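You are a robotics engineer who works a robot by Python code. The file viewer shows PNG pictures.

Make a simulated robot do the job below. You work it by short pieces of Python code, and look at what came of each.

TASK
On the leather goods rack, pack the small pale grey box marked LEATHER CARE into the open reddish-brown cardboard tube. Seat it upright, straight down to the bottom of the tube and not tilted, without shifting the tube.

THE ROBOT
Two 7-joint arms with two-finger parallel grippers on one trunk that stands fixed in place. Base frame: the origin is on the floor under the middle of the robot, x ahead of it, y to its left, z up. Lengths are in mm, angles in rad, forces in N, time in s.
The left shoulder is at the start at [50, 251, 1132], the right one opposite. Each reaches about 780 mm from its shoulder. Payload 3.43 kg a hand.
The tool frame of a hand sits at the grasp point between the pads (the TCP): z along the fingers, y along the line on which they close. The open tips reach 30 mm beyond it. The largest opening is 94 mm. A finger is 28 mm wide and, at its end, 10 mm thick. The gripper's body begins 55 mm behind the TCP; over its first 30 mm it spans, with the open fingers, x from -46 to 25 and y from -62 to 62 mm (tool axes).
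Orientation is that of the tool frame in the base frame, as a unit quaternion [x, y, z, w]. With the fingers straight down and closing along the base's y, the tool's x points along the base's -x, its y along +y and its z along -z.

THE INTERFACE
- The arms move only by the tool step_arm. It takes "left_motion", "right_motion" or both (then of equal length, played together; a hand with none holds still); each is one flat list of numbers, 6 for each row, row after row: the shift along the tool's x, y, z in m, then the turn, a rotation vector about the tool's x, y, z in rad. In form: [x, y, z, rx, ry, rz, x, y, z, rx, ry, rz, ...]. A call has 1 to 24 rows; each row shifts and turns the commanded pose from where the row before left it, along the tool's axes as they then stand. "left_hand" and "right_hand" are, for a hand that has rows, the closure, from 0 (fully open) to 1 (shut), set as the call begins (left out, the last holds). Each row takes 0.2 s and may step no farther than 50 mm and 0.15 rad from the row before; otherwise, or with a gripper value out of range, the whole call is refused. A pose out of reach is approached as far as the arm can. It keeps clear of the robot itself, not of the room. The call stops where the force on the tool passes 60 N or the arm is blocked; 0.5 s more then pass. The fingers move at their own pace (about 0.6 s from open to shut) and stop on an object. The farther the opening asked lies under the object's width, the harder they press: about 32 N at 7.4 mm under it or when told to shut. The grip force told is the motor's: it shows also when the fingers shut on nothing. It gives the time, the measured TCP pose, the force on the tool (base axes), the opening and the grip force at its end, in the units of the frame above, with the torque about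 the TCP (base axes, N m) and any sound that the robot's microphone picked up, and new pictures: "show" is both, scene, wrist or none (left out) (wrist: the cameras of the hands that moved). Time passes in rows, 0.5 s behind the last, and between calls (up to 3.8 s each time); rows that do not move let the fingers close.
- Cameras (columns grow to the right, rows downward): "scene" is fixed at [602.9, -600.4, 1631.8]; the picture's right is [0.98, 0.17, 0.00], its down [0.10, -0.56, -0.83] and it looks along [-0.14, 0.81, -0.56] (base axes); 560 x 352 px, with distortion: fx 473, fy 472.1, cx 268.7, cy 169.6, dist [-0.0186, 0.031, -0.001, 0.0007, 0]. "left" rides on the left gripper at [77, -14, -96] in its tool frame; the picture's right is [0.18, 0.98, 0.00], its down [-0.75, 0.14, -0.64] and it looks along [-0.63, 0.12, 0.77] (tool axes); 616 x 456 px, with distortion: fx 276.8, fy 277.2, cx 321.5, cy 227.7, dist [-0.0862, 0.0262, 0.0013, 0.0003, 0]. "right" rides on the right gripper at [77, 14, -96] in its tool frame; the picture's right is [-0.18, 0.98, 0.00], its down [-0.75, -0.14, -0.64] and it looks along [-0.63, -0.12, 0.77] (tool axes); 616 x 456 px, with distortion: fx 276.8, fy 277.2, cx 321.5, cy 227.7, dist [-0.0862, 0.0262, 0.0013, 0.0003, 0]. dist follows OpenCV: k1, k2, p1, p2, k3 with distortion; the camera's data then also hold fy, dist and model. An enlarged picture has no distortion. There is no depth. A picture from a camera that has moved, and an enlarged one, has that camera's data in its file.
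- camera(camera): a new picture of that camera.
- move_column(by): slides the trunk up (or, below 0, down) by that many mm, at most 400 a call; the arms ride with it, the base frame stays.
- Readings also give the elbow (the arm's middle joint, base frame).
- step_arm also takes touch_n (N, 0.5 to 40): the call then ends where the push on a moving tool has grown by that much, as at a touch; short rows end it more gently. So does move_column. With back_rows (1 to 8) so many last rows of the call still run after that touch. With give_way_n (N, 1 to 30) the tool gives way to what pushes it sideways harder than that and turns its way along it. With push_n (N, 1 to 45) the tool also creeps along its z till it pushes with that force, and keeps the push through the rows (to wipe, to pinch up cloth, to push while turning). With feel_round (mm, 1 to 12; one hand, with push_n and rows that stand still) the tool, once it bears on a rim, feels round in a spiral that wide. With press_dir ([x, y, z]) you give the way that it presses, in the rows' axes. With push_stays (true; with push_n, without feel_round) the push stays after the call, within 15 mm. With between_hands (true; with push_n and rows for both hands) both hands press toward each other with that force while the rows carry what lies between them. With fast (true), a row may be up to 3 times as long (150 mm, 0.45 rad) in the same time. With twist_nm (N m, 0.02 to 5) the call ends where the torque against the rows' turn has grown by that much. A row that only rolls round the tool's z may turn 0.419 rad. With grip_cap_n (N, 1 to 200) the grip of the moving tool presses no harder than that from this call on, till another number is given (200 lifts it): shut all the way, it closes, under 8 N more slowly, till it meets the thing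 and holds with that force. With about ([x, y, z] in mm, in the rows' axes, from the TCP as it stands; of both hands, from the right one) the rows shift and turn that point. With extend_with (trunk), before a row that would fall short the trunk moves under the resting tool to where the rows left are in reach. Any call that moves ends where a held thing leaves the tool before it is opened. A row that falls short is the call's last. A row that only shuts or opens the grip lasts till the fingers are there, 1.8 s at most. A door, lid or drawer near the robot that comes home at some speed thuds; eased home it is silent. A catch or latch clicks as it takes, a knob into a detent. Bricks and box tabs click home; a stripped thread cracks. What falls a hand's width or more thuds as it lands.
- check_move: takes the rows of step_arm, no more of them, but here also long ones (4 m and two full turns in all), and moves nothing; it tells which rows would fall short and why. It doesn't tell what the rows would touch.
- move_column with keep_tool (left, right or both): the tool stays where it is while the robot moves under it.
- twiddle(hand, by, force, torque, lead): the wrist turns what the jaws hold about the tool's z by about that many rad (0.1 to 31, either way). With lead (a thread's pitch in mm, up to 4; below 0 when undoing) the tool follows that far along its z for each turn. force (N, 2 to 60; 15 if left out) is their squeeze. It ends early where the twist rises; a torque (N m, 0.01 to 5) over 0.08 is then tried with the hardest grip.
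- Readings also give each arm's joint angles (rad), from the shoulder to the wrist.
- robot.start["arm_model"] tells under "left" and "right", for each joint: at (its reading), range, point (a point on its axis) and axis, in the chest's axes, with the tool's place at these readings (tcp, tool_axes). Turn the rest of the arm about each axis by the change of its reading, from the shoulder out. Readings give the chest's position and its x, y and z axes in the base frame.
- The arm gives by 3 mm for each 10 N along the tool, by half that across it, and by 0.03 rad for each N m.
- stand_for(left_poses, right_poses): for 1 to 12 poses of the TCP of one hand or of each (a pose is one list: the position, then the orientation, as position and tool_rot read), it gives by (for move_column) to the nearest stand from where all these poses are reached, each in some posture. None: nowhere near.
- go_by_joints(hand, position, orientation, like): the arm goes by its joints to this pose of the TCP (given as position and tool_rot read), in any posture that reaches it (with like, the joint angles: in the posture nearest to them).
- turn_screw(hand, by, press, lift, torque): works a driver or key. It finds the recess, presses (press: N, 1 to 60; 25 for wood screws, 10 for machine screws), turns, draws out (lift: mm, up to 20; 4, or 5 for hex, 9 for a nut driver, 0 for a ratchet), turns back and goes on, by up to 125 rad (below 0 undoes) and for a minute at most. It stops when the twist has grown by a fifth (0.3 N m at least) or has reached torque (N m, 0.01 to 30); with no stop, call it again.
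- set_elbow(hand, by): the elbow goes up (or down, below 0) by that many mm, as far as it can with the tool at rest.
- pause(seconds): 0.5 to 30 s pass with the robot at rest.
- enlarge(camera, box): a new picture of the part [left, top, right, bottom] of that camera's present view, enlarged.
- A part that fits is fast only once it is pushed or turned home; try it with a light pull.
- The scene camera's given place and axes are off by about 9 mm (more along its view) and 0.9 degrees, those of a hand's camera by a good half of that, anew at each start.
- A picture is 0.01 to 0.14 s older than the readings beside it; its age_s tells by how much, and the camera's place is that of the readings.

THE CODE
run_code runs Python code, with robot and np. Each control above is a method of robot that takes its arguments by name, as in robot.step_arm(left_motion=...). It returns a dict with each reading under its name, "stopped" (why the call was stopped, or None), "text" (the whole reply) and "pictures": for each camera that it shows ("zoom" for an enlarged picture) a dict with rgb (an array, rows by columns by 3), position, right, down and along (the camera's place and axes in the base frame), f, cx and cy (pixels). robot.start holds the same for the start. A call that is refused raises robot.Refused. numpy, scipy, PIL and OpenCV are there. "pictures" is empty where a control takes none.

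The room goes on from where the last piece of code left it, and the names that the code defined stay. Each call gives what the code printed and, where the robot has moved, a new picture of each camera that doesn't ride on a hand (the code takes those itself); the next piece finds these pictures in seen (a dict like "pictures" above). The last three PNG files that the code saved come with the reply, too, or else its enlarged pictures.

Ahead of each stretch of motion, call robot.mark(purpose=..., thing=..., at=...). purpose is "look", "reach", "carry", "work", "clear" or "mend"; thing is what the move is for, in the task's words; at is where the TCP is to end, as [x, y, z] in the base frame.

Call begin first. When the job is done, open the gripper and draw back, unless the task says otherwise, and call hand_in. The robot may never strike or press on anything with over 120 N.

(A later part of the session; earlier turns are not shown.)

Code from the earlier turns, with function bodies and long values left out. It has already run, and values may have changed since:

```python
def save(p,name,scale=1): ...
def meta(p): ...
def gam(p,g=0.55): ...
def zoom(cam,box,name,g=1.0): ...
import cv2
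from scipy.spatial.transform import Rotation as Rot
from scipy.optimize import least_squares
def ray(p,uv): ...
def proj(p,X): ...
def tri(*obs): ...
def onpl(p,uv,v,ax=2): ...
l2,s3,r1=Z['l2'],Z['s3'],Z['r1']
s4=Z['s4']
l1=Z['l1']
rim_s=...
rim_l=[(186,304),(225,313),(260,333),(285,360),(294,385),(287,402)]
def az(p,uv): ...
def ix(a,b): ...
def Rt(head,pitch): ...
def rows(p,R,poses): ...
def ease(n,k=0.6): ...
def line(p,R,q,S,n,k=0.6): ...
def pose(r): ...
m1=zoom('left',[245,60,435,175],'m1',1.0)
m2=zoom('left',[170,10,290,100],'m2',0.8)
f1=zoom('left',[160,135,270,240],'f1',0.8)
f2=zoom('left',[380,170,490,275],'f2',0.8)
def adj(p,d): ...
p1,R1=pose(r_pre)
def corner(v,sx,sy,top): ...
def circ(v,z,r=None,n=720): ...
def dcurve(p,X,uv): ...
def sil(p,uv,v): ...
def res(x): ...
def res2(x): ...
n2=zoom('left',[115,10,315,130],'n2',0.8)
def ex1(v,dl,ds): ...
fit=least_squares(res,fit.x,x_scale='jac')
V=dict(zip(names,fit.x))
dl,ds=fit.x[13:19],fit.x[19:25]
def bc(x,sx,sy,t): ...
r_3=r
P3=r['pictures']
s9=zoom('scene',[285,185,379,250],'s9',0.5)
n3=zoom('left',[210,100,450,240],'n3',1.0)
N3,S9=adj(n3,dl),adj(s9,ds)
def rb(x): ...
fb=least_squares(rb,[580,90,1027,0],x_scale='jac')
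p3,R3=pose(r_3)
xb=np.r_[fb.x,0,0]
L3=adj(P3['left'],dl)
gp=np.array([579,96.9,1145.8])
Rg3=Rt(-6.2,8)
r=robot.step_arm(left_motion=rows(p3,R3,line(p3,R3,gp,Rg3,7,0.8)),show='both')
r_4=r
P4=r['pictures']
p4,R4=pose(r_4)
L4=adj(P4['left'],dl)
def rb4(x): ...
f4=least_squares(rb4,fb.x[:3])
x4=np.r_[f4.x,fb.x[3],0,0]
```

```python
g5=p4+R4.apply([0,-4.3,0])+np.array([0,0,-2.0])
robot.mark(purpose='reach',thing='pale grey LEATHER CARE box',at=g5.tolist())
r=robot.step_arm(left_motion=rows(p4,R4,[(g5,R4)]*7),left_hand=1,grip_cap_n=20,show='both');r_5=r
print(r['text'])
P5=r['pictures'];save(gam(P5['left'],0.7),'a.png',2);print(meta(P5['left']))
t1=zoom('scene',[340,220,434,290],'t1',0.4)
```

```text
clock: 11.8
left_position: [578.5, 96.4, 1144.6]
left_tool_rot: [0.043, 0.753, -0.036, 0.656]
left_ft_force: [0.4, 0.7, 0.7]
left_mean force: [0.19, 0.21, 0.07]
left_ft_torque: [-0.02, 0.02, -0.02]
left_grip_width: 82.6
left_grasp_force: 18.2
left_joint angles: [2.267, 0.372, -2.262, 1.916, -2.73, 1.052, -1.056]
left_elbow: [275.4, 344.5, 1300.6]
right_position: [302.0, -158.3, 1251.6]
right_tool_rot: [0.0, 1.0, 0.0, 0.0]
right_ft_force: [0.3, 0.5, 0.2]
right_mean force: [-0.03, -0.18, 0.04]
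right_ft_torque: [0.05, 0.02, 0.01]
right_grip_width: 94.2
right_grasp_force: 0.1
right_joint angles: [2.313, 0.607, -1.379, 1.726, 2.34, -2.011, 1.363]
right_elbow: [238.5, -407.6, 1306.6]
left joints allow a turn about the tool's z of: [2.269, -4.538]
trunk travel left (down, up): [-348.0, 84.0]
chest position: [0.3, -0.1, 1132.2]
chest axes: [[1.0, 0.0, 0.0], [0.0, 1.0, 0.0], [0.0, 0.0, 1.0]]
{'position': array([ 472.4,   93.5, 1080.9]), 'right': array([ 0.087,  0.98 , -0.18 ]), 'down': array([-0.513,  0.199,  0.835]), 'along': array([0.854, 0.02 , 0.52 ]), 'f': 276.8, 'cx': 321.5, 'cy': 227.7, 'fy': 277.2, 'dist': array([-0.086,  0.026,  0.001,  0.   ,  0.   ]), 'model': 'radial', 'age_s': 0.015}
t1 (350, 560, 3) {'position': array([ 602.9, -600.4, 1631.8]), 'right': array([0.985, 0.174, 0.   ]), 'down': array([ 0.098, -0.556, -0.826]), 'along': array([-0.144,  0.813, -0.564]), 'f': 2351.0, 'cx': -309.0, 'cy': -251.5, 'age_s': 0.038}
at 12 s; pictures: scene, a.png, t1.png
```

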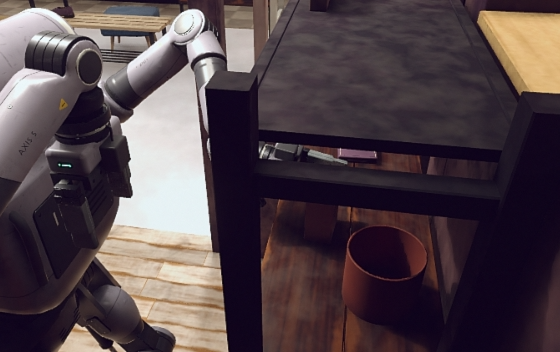

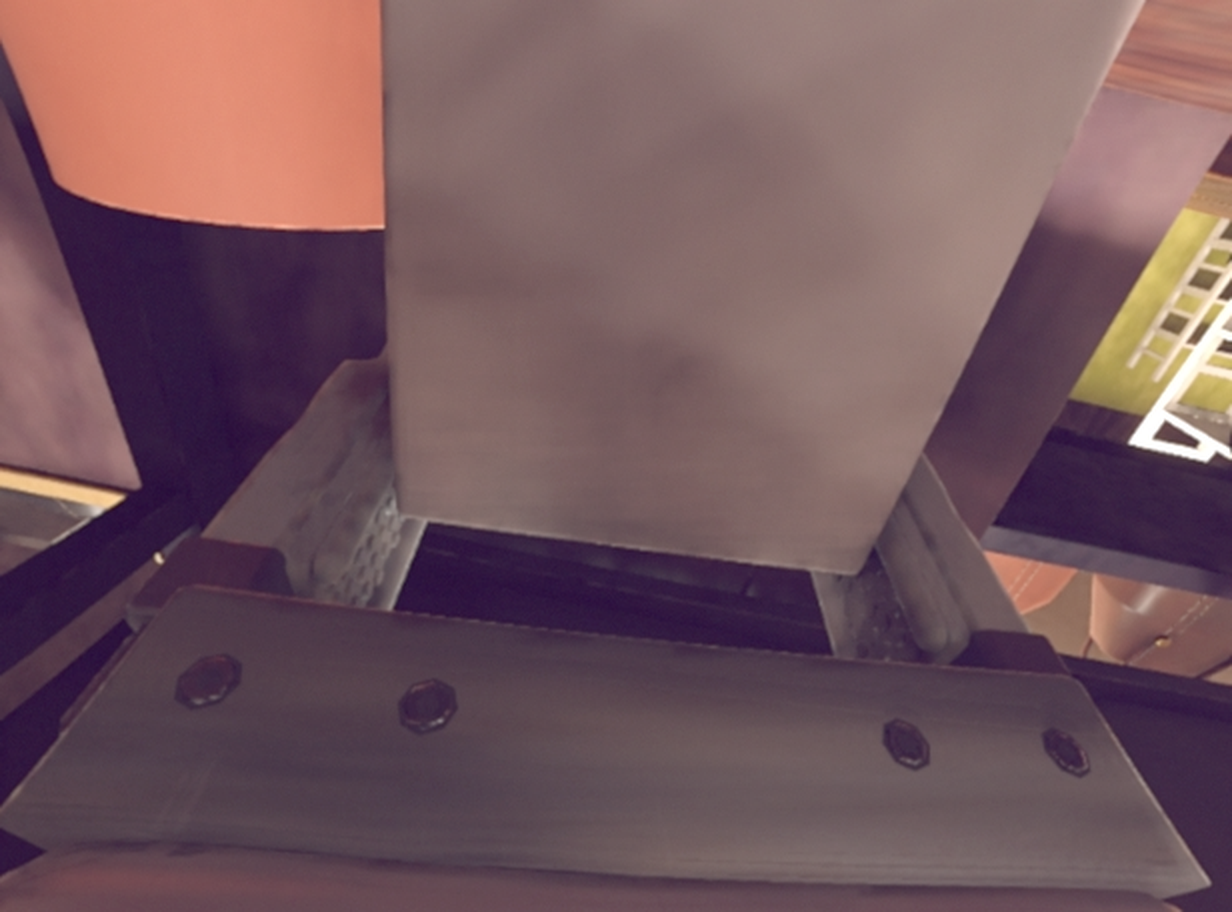

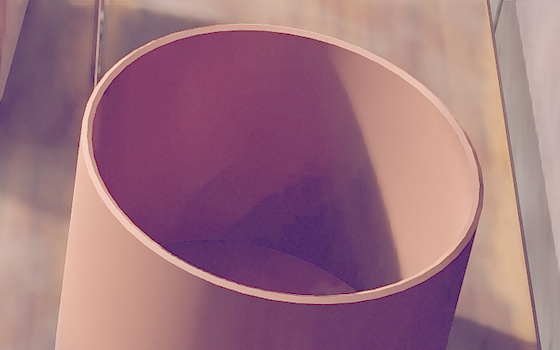

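```python
p5,R5=pose(r_5)
nm='bx by yaw d w h zs tx ty tr tz fw ft fg bx2 by2 yaw2 ti tb'.split();K=len(nm)
ex=[]
def res3(x):
    v=dict(zip(nm,x));dl,ds,dr=x[K:K+6],x[K+6:K+12],x[K+12:K+18];e=x[K+18:].reshape(-1,6);o=[]
    v2=dict(v,bx=v['bx2'],by=v['by2'],yaw=v['yaw2'])
    L2,L1=adj(l2,dl+e[0]),adj(l1,dl+e[0]);M1,M2=adj(m1,dl+e[1]),adj(m2,dl+e[1]);N2=adj(n2,dl+e[2]);N3=adj(n3,dl+e[3]);L3=adj(P3['left'],dl+e[3]);L4=adj(P4['left'],dl+e[4]);L5=adj(P5['left'],dl+e[5])
    F1,F2=adj(f1,dl+e[6]),adj(f2,dl+e[6])
    S3,S4,S9,T1,R1_=adj(s3,ds),adj(s4,ds),adj(s9,ds),adj(t1,ds),adj(r1,dr)
    for p,uv,c,s in [(L2,(243,34),(-1,-1,0),3),(L2,(467,82),(-1,1,0),3),(L2,(154,246),(-1,-1,1),3),(L2,(436,300),(-1,1,1),3),(L2,(147,371),(1,-1,1),3),(L2,(409,416),(1,1,1),3),
        (S3,(161,55),(-1,-1,1),2),(S3,(299,76),(1,-1,1),2),(S3,(160,297),(-1,-1,0),2),(S3,(289,319),(1,-1,0),2),(S3,(323,185),(1,1,0),4),
        (R1_,(208,93),(-1,1,0),2),(R1_,(367,270),(-1,1,1),2),(M1,(50,273),(-1,-1,1),3),(M1,(462,348),(-1,1,1),3)]:
        o+=list((proj(p,corner(v,*c))[0]-uv)/s)
    for p,uv,c,s in [(N3,(95,245),(-1,-1,1),2),(N3,(447,303),(-1,1,1),2),(S9,(128,291),(-1,-1,0),3),(S9,(270,318),(1,-1,0),3),(S9,(309,177),(1,1,0),4),(L4,(187.5,249),(-1,-1,1),1.5),(L4,(425.5,279.5),(-1,1,1),1.5)]:
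        o+=list((proj(p,corner(v2,*c))[0]-uv)/s)
    for p,uv,c,vv in [(M1,(68,0),(-1,-1),v),(M1,(568,0),(-1,1),v),(M2,(497,0),(-1,-1),v),(N3,(106,0),(-1,-1),v2),(N3,(551,0),(-1,1),v2),(L4,(171.5,0),(-1,-1),v2),(L4,(557,0),(-1,1),v2)]:
        o.append(dcurve(p,np.linspace(corner(vv,*c,0.25),corner(vv,*c,1),40),uv)/2.5)
    C=circ(v,v['tz']);B=circ(v,v['zs']);CI=circ(v,v['tz'],v['ti']);BI=circ(v,v['tb'],v['ti'])
    o+=[dcurve(T1,C,uv)/2 for uv in [(80,135),(250,23),(483,195),(310,304)]]+[dcurve(T1,CI,uv)/2 for uv in [(91,135),(250,30),(310,296)]]+[dcurve(T1,BI,uv)/3 for uv in [(230,239),(290,252),(350,287)]]
    o+=[dcurve(S4,C,uv)/3 for uv in rim_s]+[dcurve(L1,C,uv)/3 for uv in rim_l]+[dcurve(M2,C,uv)/3 for uv in [(200,320),(330,349),(470,373)]]
    o+=[dcurve(S4,B,uv)/3 for uv in [(143,240),(165,280),(210,311),(260,321)]]+[dcurve(L2,B,uv)/4 for uv in [(57,267),(100,272),(148,290)]]
    o+=[sil(M2,uv,v)/0.8 for uv in [(90,0),(105,285)]]+[sil(L1,(313,330),v)/1.5]
    o+=[sil(N2,uv,v)/0.6 for uv in [(19,0),(66,287),(570,0),(533,355)]]+[dcurve(N2,C,uv)/2 for uv in [(150,327),(300,358),(450,371)]]
    o+=[sil(L3,uv,v) for uv in [(103,78),(243.5,93),(250,0)]]+[sil(L4,(16,83),v),sil(L5,(26,88),v),dcurve(L3,C,(200,98.5)),dcurve(L4,C,(150,109)),dcurve(L5,C,(170,115))]
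    for p,uv,sx,sy in [(F1,(330,73),1,-1),(F1,(342,292),-1,-1),(F2,(240,68),1,1),(F2,(153,257),-1,1)]:
        o+=list((proj(p,p1+R1.apply([sx*v['fw'],sy*v['fg'],v['ft']]))[0]-uv)/5)
    o+=list(dl[:3]/[3,3,6])+list(dl[3:]/0.007)+list(dr[:3]/[3,3,6])+list(dr[3:]/0.007)+list(ds[:3]/[5,5,10])+list(ds[3:]/0.01)+[(v['fw']-14)/1,(v['ft']-30)/1.5,(v['fg']-47.5)/1.5,(v['w']-82.4)/0.6]
    o+=list((e/[.5,.5,.5,.002,.002,.002]).ravel())+[R5.inv().apply([v['bx2']-p5[0],v['by2']-p5[1],0])[1]/1.0]
    return np.array(o)
y0=np.r_[fit.x[:13],47.5,580,96.5,-0.108,57.5,1028,fit.x[13:],np.zeros(42)]
F=least_squares(res3,y0,x_scale='jac',max_nfev=12);sd=np.sqrt(np.diag(np.linalg.inv(F.jac.T@F.jac)))
for nn,a,b in zip(nm,F.x,sd):print(nn,round(a,3),round(b,2))
print(F.x[K:].reshape(-1,6),F.cost,np.abs(F.fun).max());W=dict(zip(nm,F.x))
```

```text
bx 533.975 1.12
by 47.504 0.71
yaw -0.066 0.01
d 50.011 0.6
w 80.687 0.4
h 119.246 0.9
zs 1024.184 1.52
tx 687.973 1.43
ty -53.763 1.04
tr 60.729 0.39
tz 1124.641 1.11
fw 14.105 0.36
ft 29.945 1.3
fg 48.148 0.68
bx2 579.408 1.17
by2 96.352 0.61
yaw2 -0.115 0.01
ti 57.637 0.58
tb 1027.762 1.83
[[ 0.462 -2.842  9.722  0.015 -0.002 -0.001]
 [ 1.878 -2.386 -7.642 -0.001 -0.006  0.001]
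 [-0.454  1.193 -2.557 -0.003 -0.001  0.001]
 [-0.076 -0.125  0.012  0.001 -0.     0.001]
 [-0.09   0.2   -0.476  0.    -0.001 -0.001]
 [-0.331  0.256  0.052 -0.001 -0.001 -0.001]
 [-0.22  -0.348  0.058  0.001 -0.     0.   ]
 [ 0.6   -0.03   0.23  -0.     0.001  0.001]
 [ 0.167 -0.061  0.16  -0.     0.001  0.   ]
 [-0.037  0.029  0.032 -0.    -0.    -0.   ]] 23.93870427078325 2.85426323745772
at 12 s; pictures: none, as the robot has not moved
```

```python
tc=np.array([688.3,-53.5])
dh=np.radians(-22+6.4);Rz=Rot.from_rotvec([0,0,dh]);R6=Rz*R5
off=Rz.apply([W['bx2']-p5[0],W['by2']-p5[1],0])
g6=np.r_[tc-off[:2],p5[2]+116]
hd=np.r_[g6[:2]-p5[:2],0]
cp=[p5,p5+[0,0,122],p5+hd*0.05+[0,0,130],g6]
t=np.linspace(0,1,400)[:,None];B=(1-t)**3*cp[0]+3*(1-t)**2*t*cp[1]+3*(1-t)*t*t*cp[2]+t**3*cp[3]
S=np.r_[0,np.cumsum(np.linalg.norm(np.diff(B,axis=0),axis=1))];S/=S[-1]
way=[]
for s in ease(20,0.8):
    q=np.array([np.interp(s,S,B[:,i]) for i in range(3)]);u=np.linalg.norm(q[:2]-p5[:2])/np.linalg.norm(hd)
    way.append((q,Rot.from_rotvec([0,0,dh*u])*R5))
print([(round(np.linalg.norm(q[:2]-tc)),round(q[2]-p5[2])) for q,_ in way])
robot.mark(purpose='carry',thing='pale grey LEATHER CARE box',at=g6.tolist())
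r=robot.step_arm(left_motion=rows(p5,R5,way),show='both');r_6=r
print(g6,r['text'])
P6=r['pictures'];save(gam(P6['left'],0.7),'a.png',2);print(meta(P6['left']))
t2=zoom('scene',[325,195,455,300],'t2',0.45)
```

```text
[(186, 4), (186, 12), (186, 22), (185, 34), (185, 48), (183, 64), (179, 81), (171, 98), (157, 110), (139, 117), (120, 120), (101, 121), (82, 121), (65, 120), (49, 119), (35, 119), (22, 118), (12, 117), (5, 116), (1, 116)]
[ 687.438  -53.21  1260.6  ] clock: 16.4
left_position: [688.2, -53.7, 1259.7]
left_tool_rot: [0.146, 0.74, -0.126, 0.644]
left_ft_force: [-0.2, -0.5, -1.6]
left_ft_torque: [0.02, 0.0, -0.02]
left_grip_width: 82.6
left_grasp_force: 17.7
left_joint angles: [2.152, -0.068, -2.124, 0.925, -2.107, 0.424, -1.765]
left_elbow: [301.0, 215.0, 1287.6]
right_position: [302.1, -158.3, 1251.5]
right_tool_rot: [0.0, 1.0, 0.0, 0.0]
right_ft_force: [-0.1, 0.5, 0.6]
right_ft_torque: [0.01, 0.03, 0.02]
right_grip_width: 94.2
right_grasp_force: 0.0
right_joint angles: [2.313, 0.607, -1.379, 1.73, 2.34, -2.009, 1.365]
right_elbow: [238.2, -403.0, 1308.4]
left joints allow a turn about the tool's z of: [1.571, -5.585]
trunk travel left (down, up): [-348.0, 84.0]
chest position: [0.5, -0.1, 1132.9]
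chest axes: [[1.0, 0.0, -0.0002], [0.0, 1.0, -0.0001], [0.0002, 0.0001, 1.0]]
{'position': array([ 584.7,  -25.5, 1196.7]), 'right': array([ 0.346,  0.921, -0.18 ]), 'down': array([-0.442,  0.329,  0.835]), 'along': array([ 0.828, -0.209,  0.52 ]), 'f': 276.8, 'cx': 321.5, 'cy': 227.7, 'fy': 277.2, 'dist': array([-0.086,  0.026,  0.001,  0.   ,  0.   ]), 'model': 'radial', 'age_s': 0.02}
t2 (350, 560, 3) {'position': array([ 602.9, -600.4, 1631.8]), 'right': array([0.985, 0.174, 0.   ]), 'down': array([ 0.098, -0.556, -0.826]), 'along': array([-0.144,  0.813, -0.564]), 'f': 1566.6, 'cx': -122.5, 'cy': -84.4, 'age_s': 0.044}
at 16 s; pictures: scene, a.png, t2.png
```

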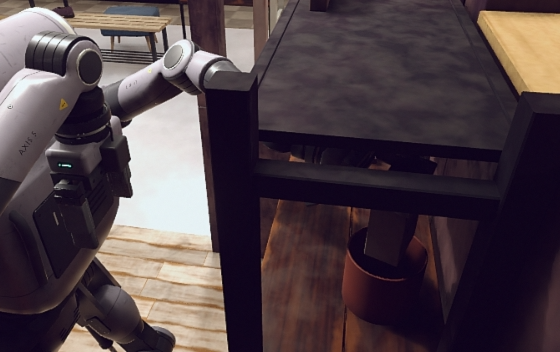

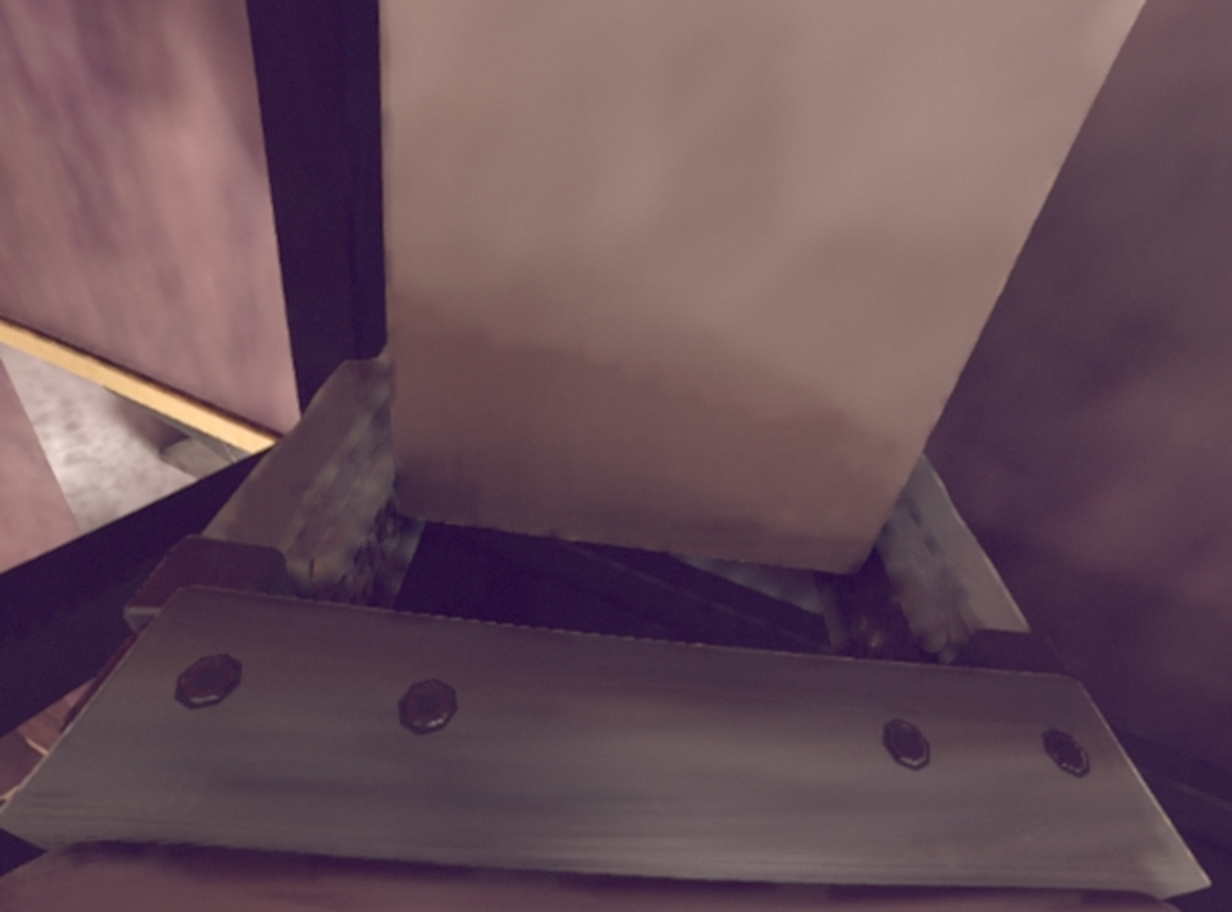

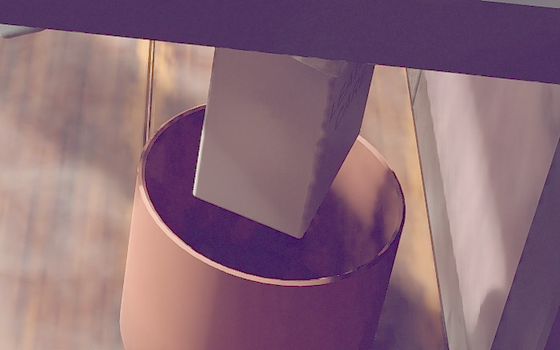

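```python
p6,R6m=pose(r_6);ds=F.x[K+6:K+12];dl=F.x[K:K+6];T2=adj(t2,ds)
zb=W['zs']+p6[2]-p5[2]
Q=[onpl(T2,uv,zb) for uv in [(192,196),(301,239),(360,133)]]
print(Q,[np.linalg.norm(q[:2]-[W['tx'],W['ty']]) for q in Q],(Q[0]+Q[2])/2)
print([dcurve(T2,circ(W,W['tz']),uv) for uv in [(137,172),(406,212),(295,286),(190,108)]])
print('box up',(R6m*R5.inv()).apply([0,0,1]))
```

```text
[array([ 651.445,  -82.002, 1139.284]), array([ 698.208, -100.261, 1139.284]), array([ 728.138,  -26.469, 1139.284])] [np.float64(46.17017922522006), np.float64(47.6113714501751), np.float64(48.56113638065695)] [ 689.791  -54.236 1139.284]
[np.float64(0.024530420707599497), np.float64(0.1856890177765916), np.float64(0.455607412758715), np.float64(0.4027930605947404)]
box up [0.001 0.    1.   ]
at 16 s; pictures: none, as the robot has not moved
```

```python
xy=p6[:2]+[-1.2,0.3]
zs=[p6[2]+(1154.5-p6[2])*s for s in ease(13,0.6)]+list(np.linspace(1153,1144.5,9))
way=[(np.r_[xy,z],R6m) for z in zs]
robot.mark(purpose='carry',thing='pale grey LEATHER CARE box',at=[float(xy[0]),float(xy[1]),1148.0])
r=robot.step_arm(left_motion=rows(p6,R6m,way),touch_n=2.5,show='both');r_7=r
print(r['text'])
P7=r['pictures'];save(gam(P7['left'],0.7),'a.png',2);print(meta(P7['left']))
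t3=zoom('scene',[310,205,455,330],'t3',0.45)
```

```text
clock: 23.0
left_position: [687.3, -53.7, 1148.3]
left_tool_rot: [0.144, 0.739, -0.126, 0.645]
left_ft_force: [0.2, -1.1, 0.5]
left_ft_torque: [-0.08, 0.0, -0.01]
left_grip_width: 82.6
left_grasp_force: 17.3
left_joint angles: [1.927, 0.007, -2.046, 1.096, -2.7, 0.552, -1.368]
left_elbow: [330.7, 236.7, 1229.2]
right_position: [302.0, -158.4, 1251.5]
right_tool_rot: [0.0, 1.0, 0.0, 0.0]
right_ft_force: [0.0, 0.7, 0.2]
right_ft_torque: [0.02, 0.01, 0.0]
right_grip_width: 94.2
right_grasp_force: 0.0
right_joint angles: [2.313, 0.607, -1.379, 1.73, 2.34, -2.009, 1.365]
right_elbow: [238.2, -403.0, 1308.4]
left joints allow a turn about the tool's z of: [2.269, -5.061]
trunk travel left (down, up): [-348.0, 84.0]
chest position: [0.3, -0.1, 1132.9]
chest axes: [[1.0, 0.0, 0.0], [0.0, 1.0, 0.0], [0.0, 0.0, 1.0]]
stopped in row 22 (left hand): the force on the tool changed by as much as was asked; the commanded pose now lies on the row's line, as far along as the tool got
{'position': array([ 584.1,  -25.9, 1085.6]), 'right': array([ 0.347,  0.92 , -0.183]), 'down': array([-0.442,  0.333,  0.833]), 'along': array([ 0.828, -0.208,  0.522]), 'f': 276.8, 'cx': 321.5, 'cy': 227.7, 'fy': 277.2, 'dist': array([-0.086,  0.026,  0.001,  0.   ,  0.   ]), 'model': 'radial', 'age_s': 0.02}
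t3 (350, 560, 3) {'position': array([ 602.9, -600.4, 1631.8]), 'right': array([0.985, 0.174, 0.   ]), 'down': array([ 0.098, -0.556, -0.826]), 'along': array([-0.144,  0.813, -0.564]), 'f': 1316.3, 'cx': -37.3, 'cy': -98.9, 'age_s': 0.044}
at 23 s; pictures: scene, a.png, t3.png
```

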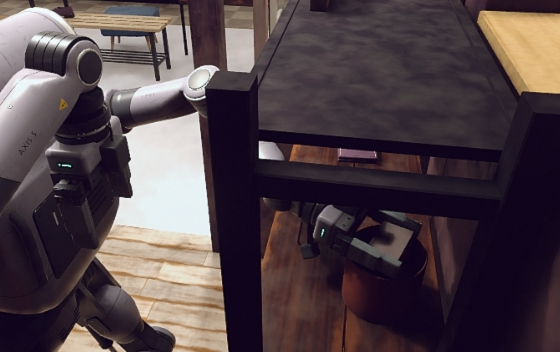

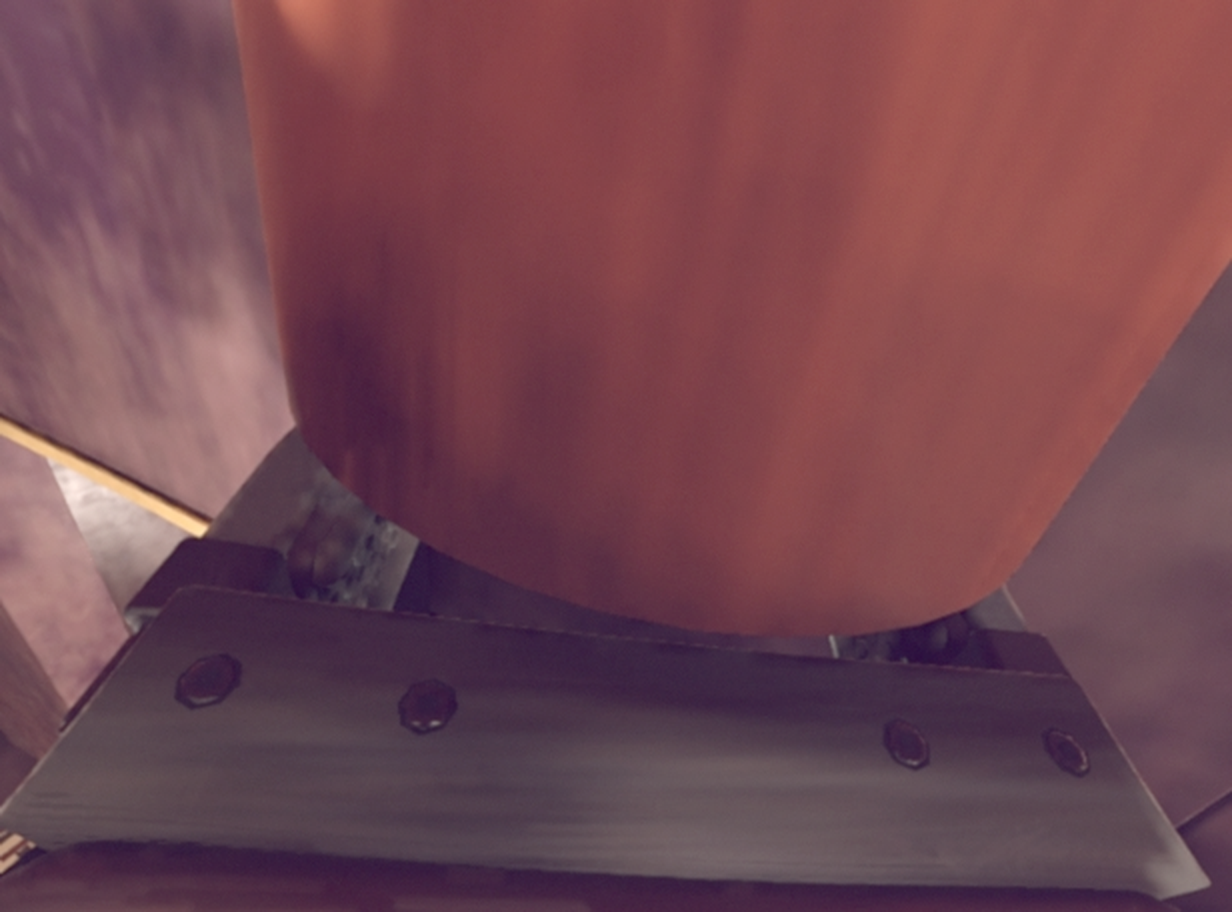

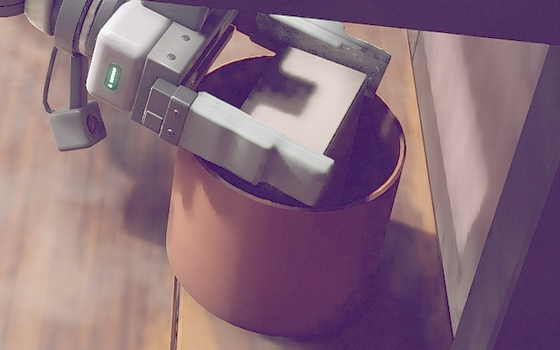

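```python
p7,R7=pose(r_7);end=np.array([435,55,1205.])
robot.mark(purpose='clear',thing='pale grey LEATHER CARE box',at=end.tolist())
r=robot.step_arm(left_motion=[0.]*6,left_hand=0);print(r['left_grip_width'],r['left_ft_force'],r['stopped'])
if r['left_grip_width']>91:
    p7,R7=pose(r)
    cp=[p7,p7+[0,0,62],p7+[-40,16,62],end]
    t=np.linspace(0,1,400)[:,None];B=(1-t)**3*cp[0]+3*(1-t)**2*t*cp[1]+3*(1-t)*t*t*cp[2]+t**3*cp[3]
    S=np.r_[0,np.cumsum(np.linalg.norm(np.diff(B,axis=0),axis=1))];S/=S[-1]
    way=[(np.array([np.interp(s,S,B[:,i]) for i in range(3)]),R7) for s in ease(15,0.8)]
    r=robot.step_arm(left_motion=rows(p7,R7,way),show='both');r_8=r;print(r['text'])
    P8=r['pictures'];save(gam(P8['left'],0.7),'a.png',2)
    t4=zoom('scene',[320,215,460,335],'t4',0.5)
    u=proj(P8['left'],[688,-54,1120])[0];n8=zoom('left',[int(u[0]-65),max(0,int(u[1]-48)),int(u[0]+65),int(u[1]+48)],'n8',0.8)
```

```text
94.0 [0.4, -0.3, 0.6] None
clock: 27.7
left_position: [433.8, 53.2, 1204.3]
left_tool_rot: [0.145, 0.74, -0.126, 0.645]
left_ft_force: [-0.1, 0.0, -0.6]
left_ft_torque: [-0.02, 0.01, 0.0]
left_grip_width: 94.0
left_grasp_force: 0.0
left_joint angles: [2.409, 0.569, -1.963, 2.342, -2.566, 1.114, -1.234]
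left_elbow: [231.0, 395.8, 1322.1]
right_position: [302.0, -158.4, 1251.6]
right_tool_rot: [0.0, 1.0, 0.0, 0.0]
right_ft_force: [0.4, -0.1, -0.1]
right_ft_torque: [-0.01, -0.03, 0.0]
right_grip_width: 94.2
right_grasp_force: 0.0
right_joint angles: [2.311, 0.609, -1.379, 1.731, 2.339, -2.009, 1.365]
right_elbow: [238.2, -403.0, 1308.4]
left joints allow a turn about the tool's z of: [2.443, -5.236]
trunk travel left (down, up): [-348.0, 84.0]
chest position: [-0.1, 0.7, 1133.0]
chest axes: [[1.0, 0.0, 0.0], [0.0, 1.0, 0.0], [0.0, 0.0, 1.0]]
t4 (350, 560, 3) {'position': array([ 602.9, -600.4, 1631.8]), 'right': array([0.985, 0.174, 0.   ]), 'down': array([ 0.098, -0.556, -0.826]), 'along': array([-0.144,  0.813, -0.564]), 'f': 1370.2, 'cx': -72.2, 'cy': -132.1, 'age_s': 0.016}
n8 (456, 616, 3) {'position': array([ 332.7,   79.1, 1140.8]), 'right': array([ 0.344,  0.921, -0.182]), 'down': array([-0.441,  0.33 ,  0.835]), 'along': array([ 0.829, -0.207,  0.519]), 'f': 1238.6, 'cx': 296.4, 'cy': 1084.1, 'age_s': 0.026}
at 28 s; pictures: scene, a.png, t4.png, n8.png
```

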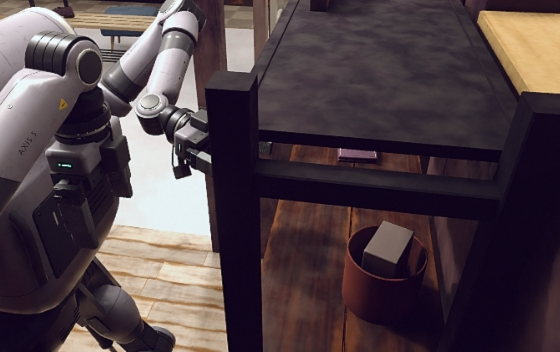

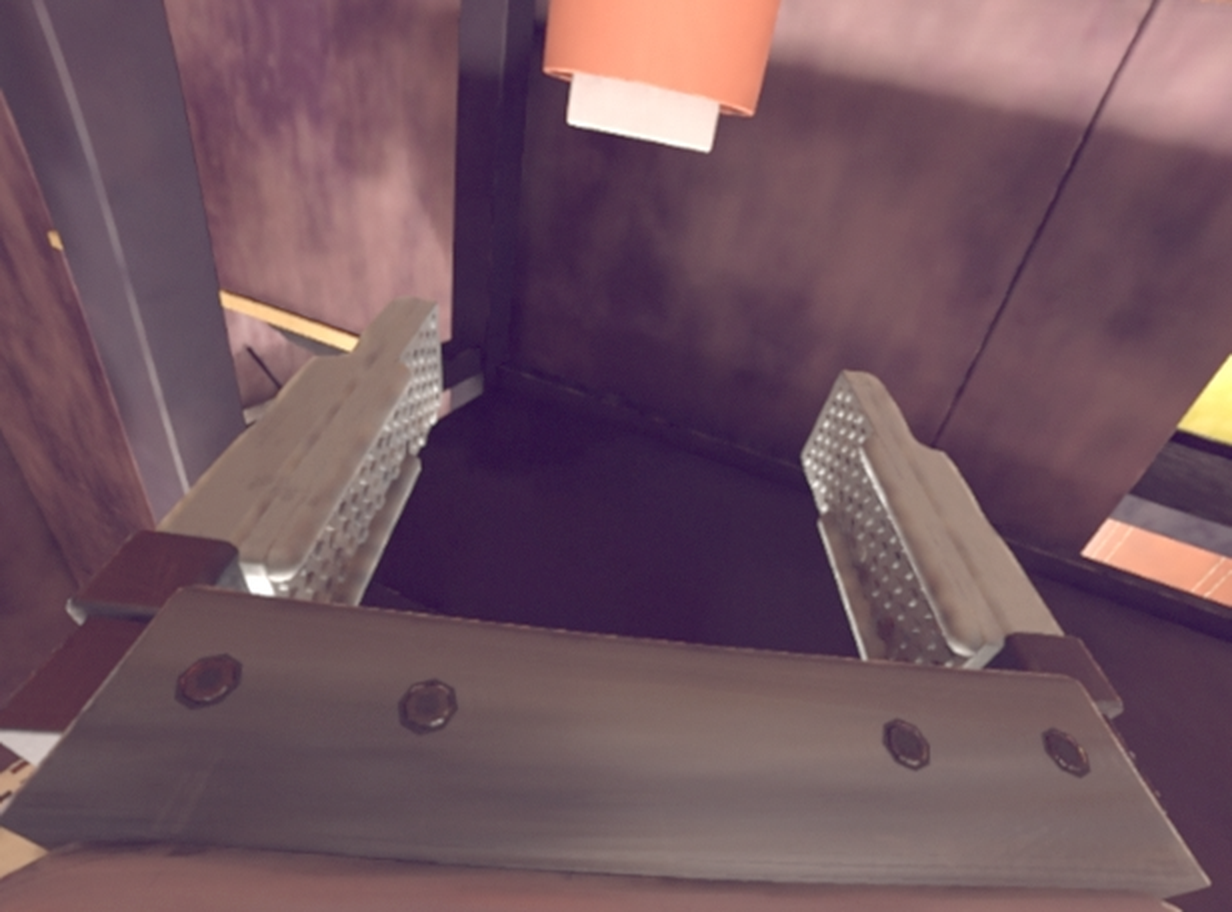

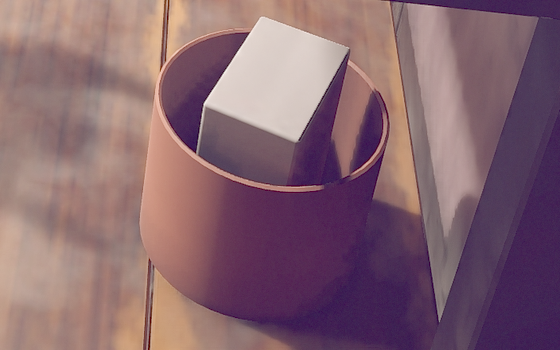

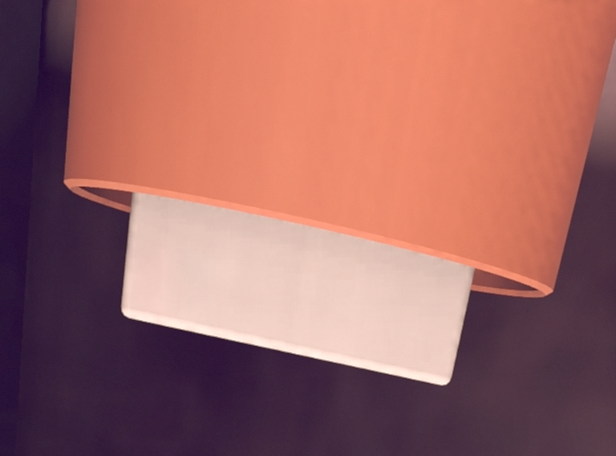

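```python
T4,N8=adj(t4,ds),adj(n8,dl)
print(tri((T4,(202,103)),(N8,(121,316))),tri((T4,(261,15)),(N8,(449,387))),'expected top',W['tb']+W['h'])
Q=np.array([onpl(T4,uv,W['tb']+W['h']) for uv in [(202,103),(297,142),(350,48),(261,15)]]);print(Q.mean(0),np.linalg.norm(Q-np.roll(Q,1,0),axis=1))
a=cv2.cvtColor(np.asarray(s4['rgb']),cv2.COLOR_RGB2GRAY).astype(np.float32)[160:300,135:330];b=cv2.cvtColor(np.asarray(t4['rgb']),cv2.COLOR_RGB2GRAY).astype(np.float32)[160:300,135:330]
print(cv2.phaseCorrelate(a,b,cv2.createHanningWindow(a.shape[::-1],cv2.CV_32F)))
```

```text
(array([ 650.051,  -83.217, 1146.802]), [0.4, 0.4]) (array([ 680.756,   -9.117, 1147.068]), [0.6, 0.6]) expected top 1147.0080306458487
[ 688.611  -55.141 1147.008] [80.779 50.123 80.837 49.823]
((-0.27134320879677887, 0.10303521840670271), 0.6620612711376614)
at 28 s; pictures: none, as the robot has not moved
```

Request:
hand_in()

```text
Handed in.
```

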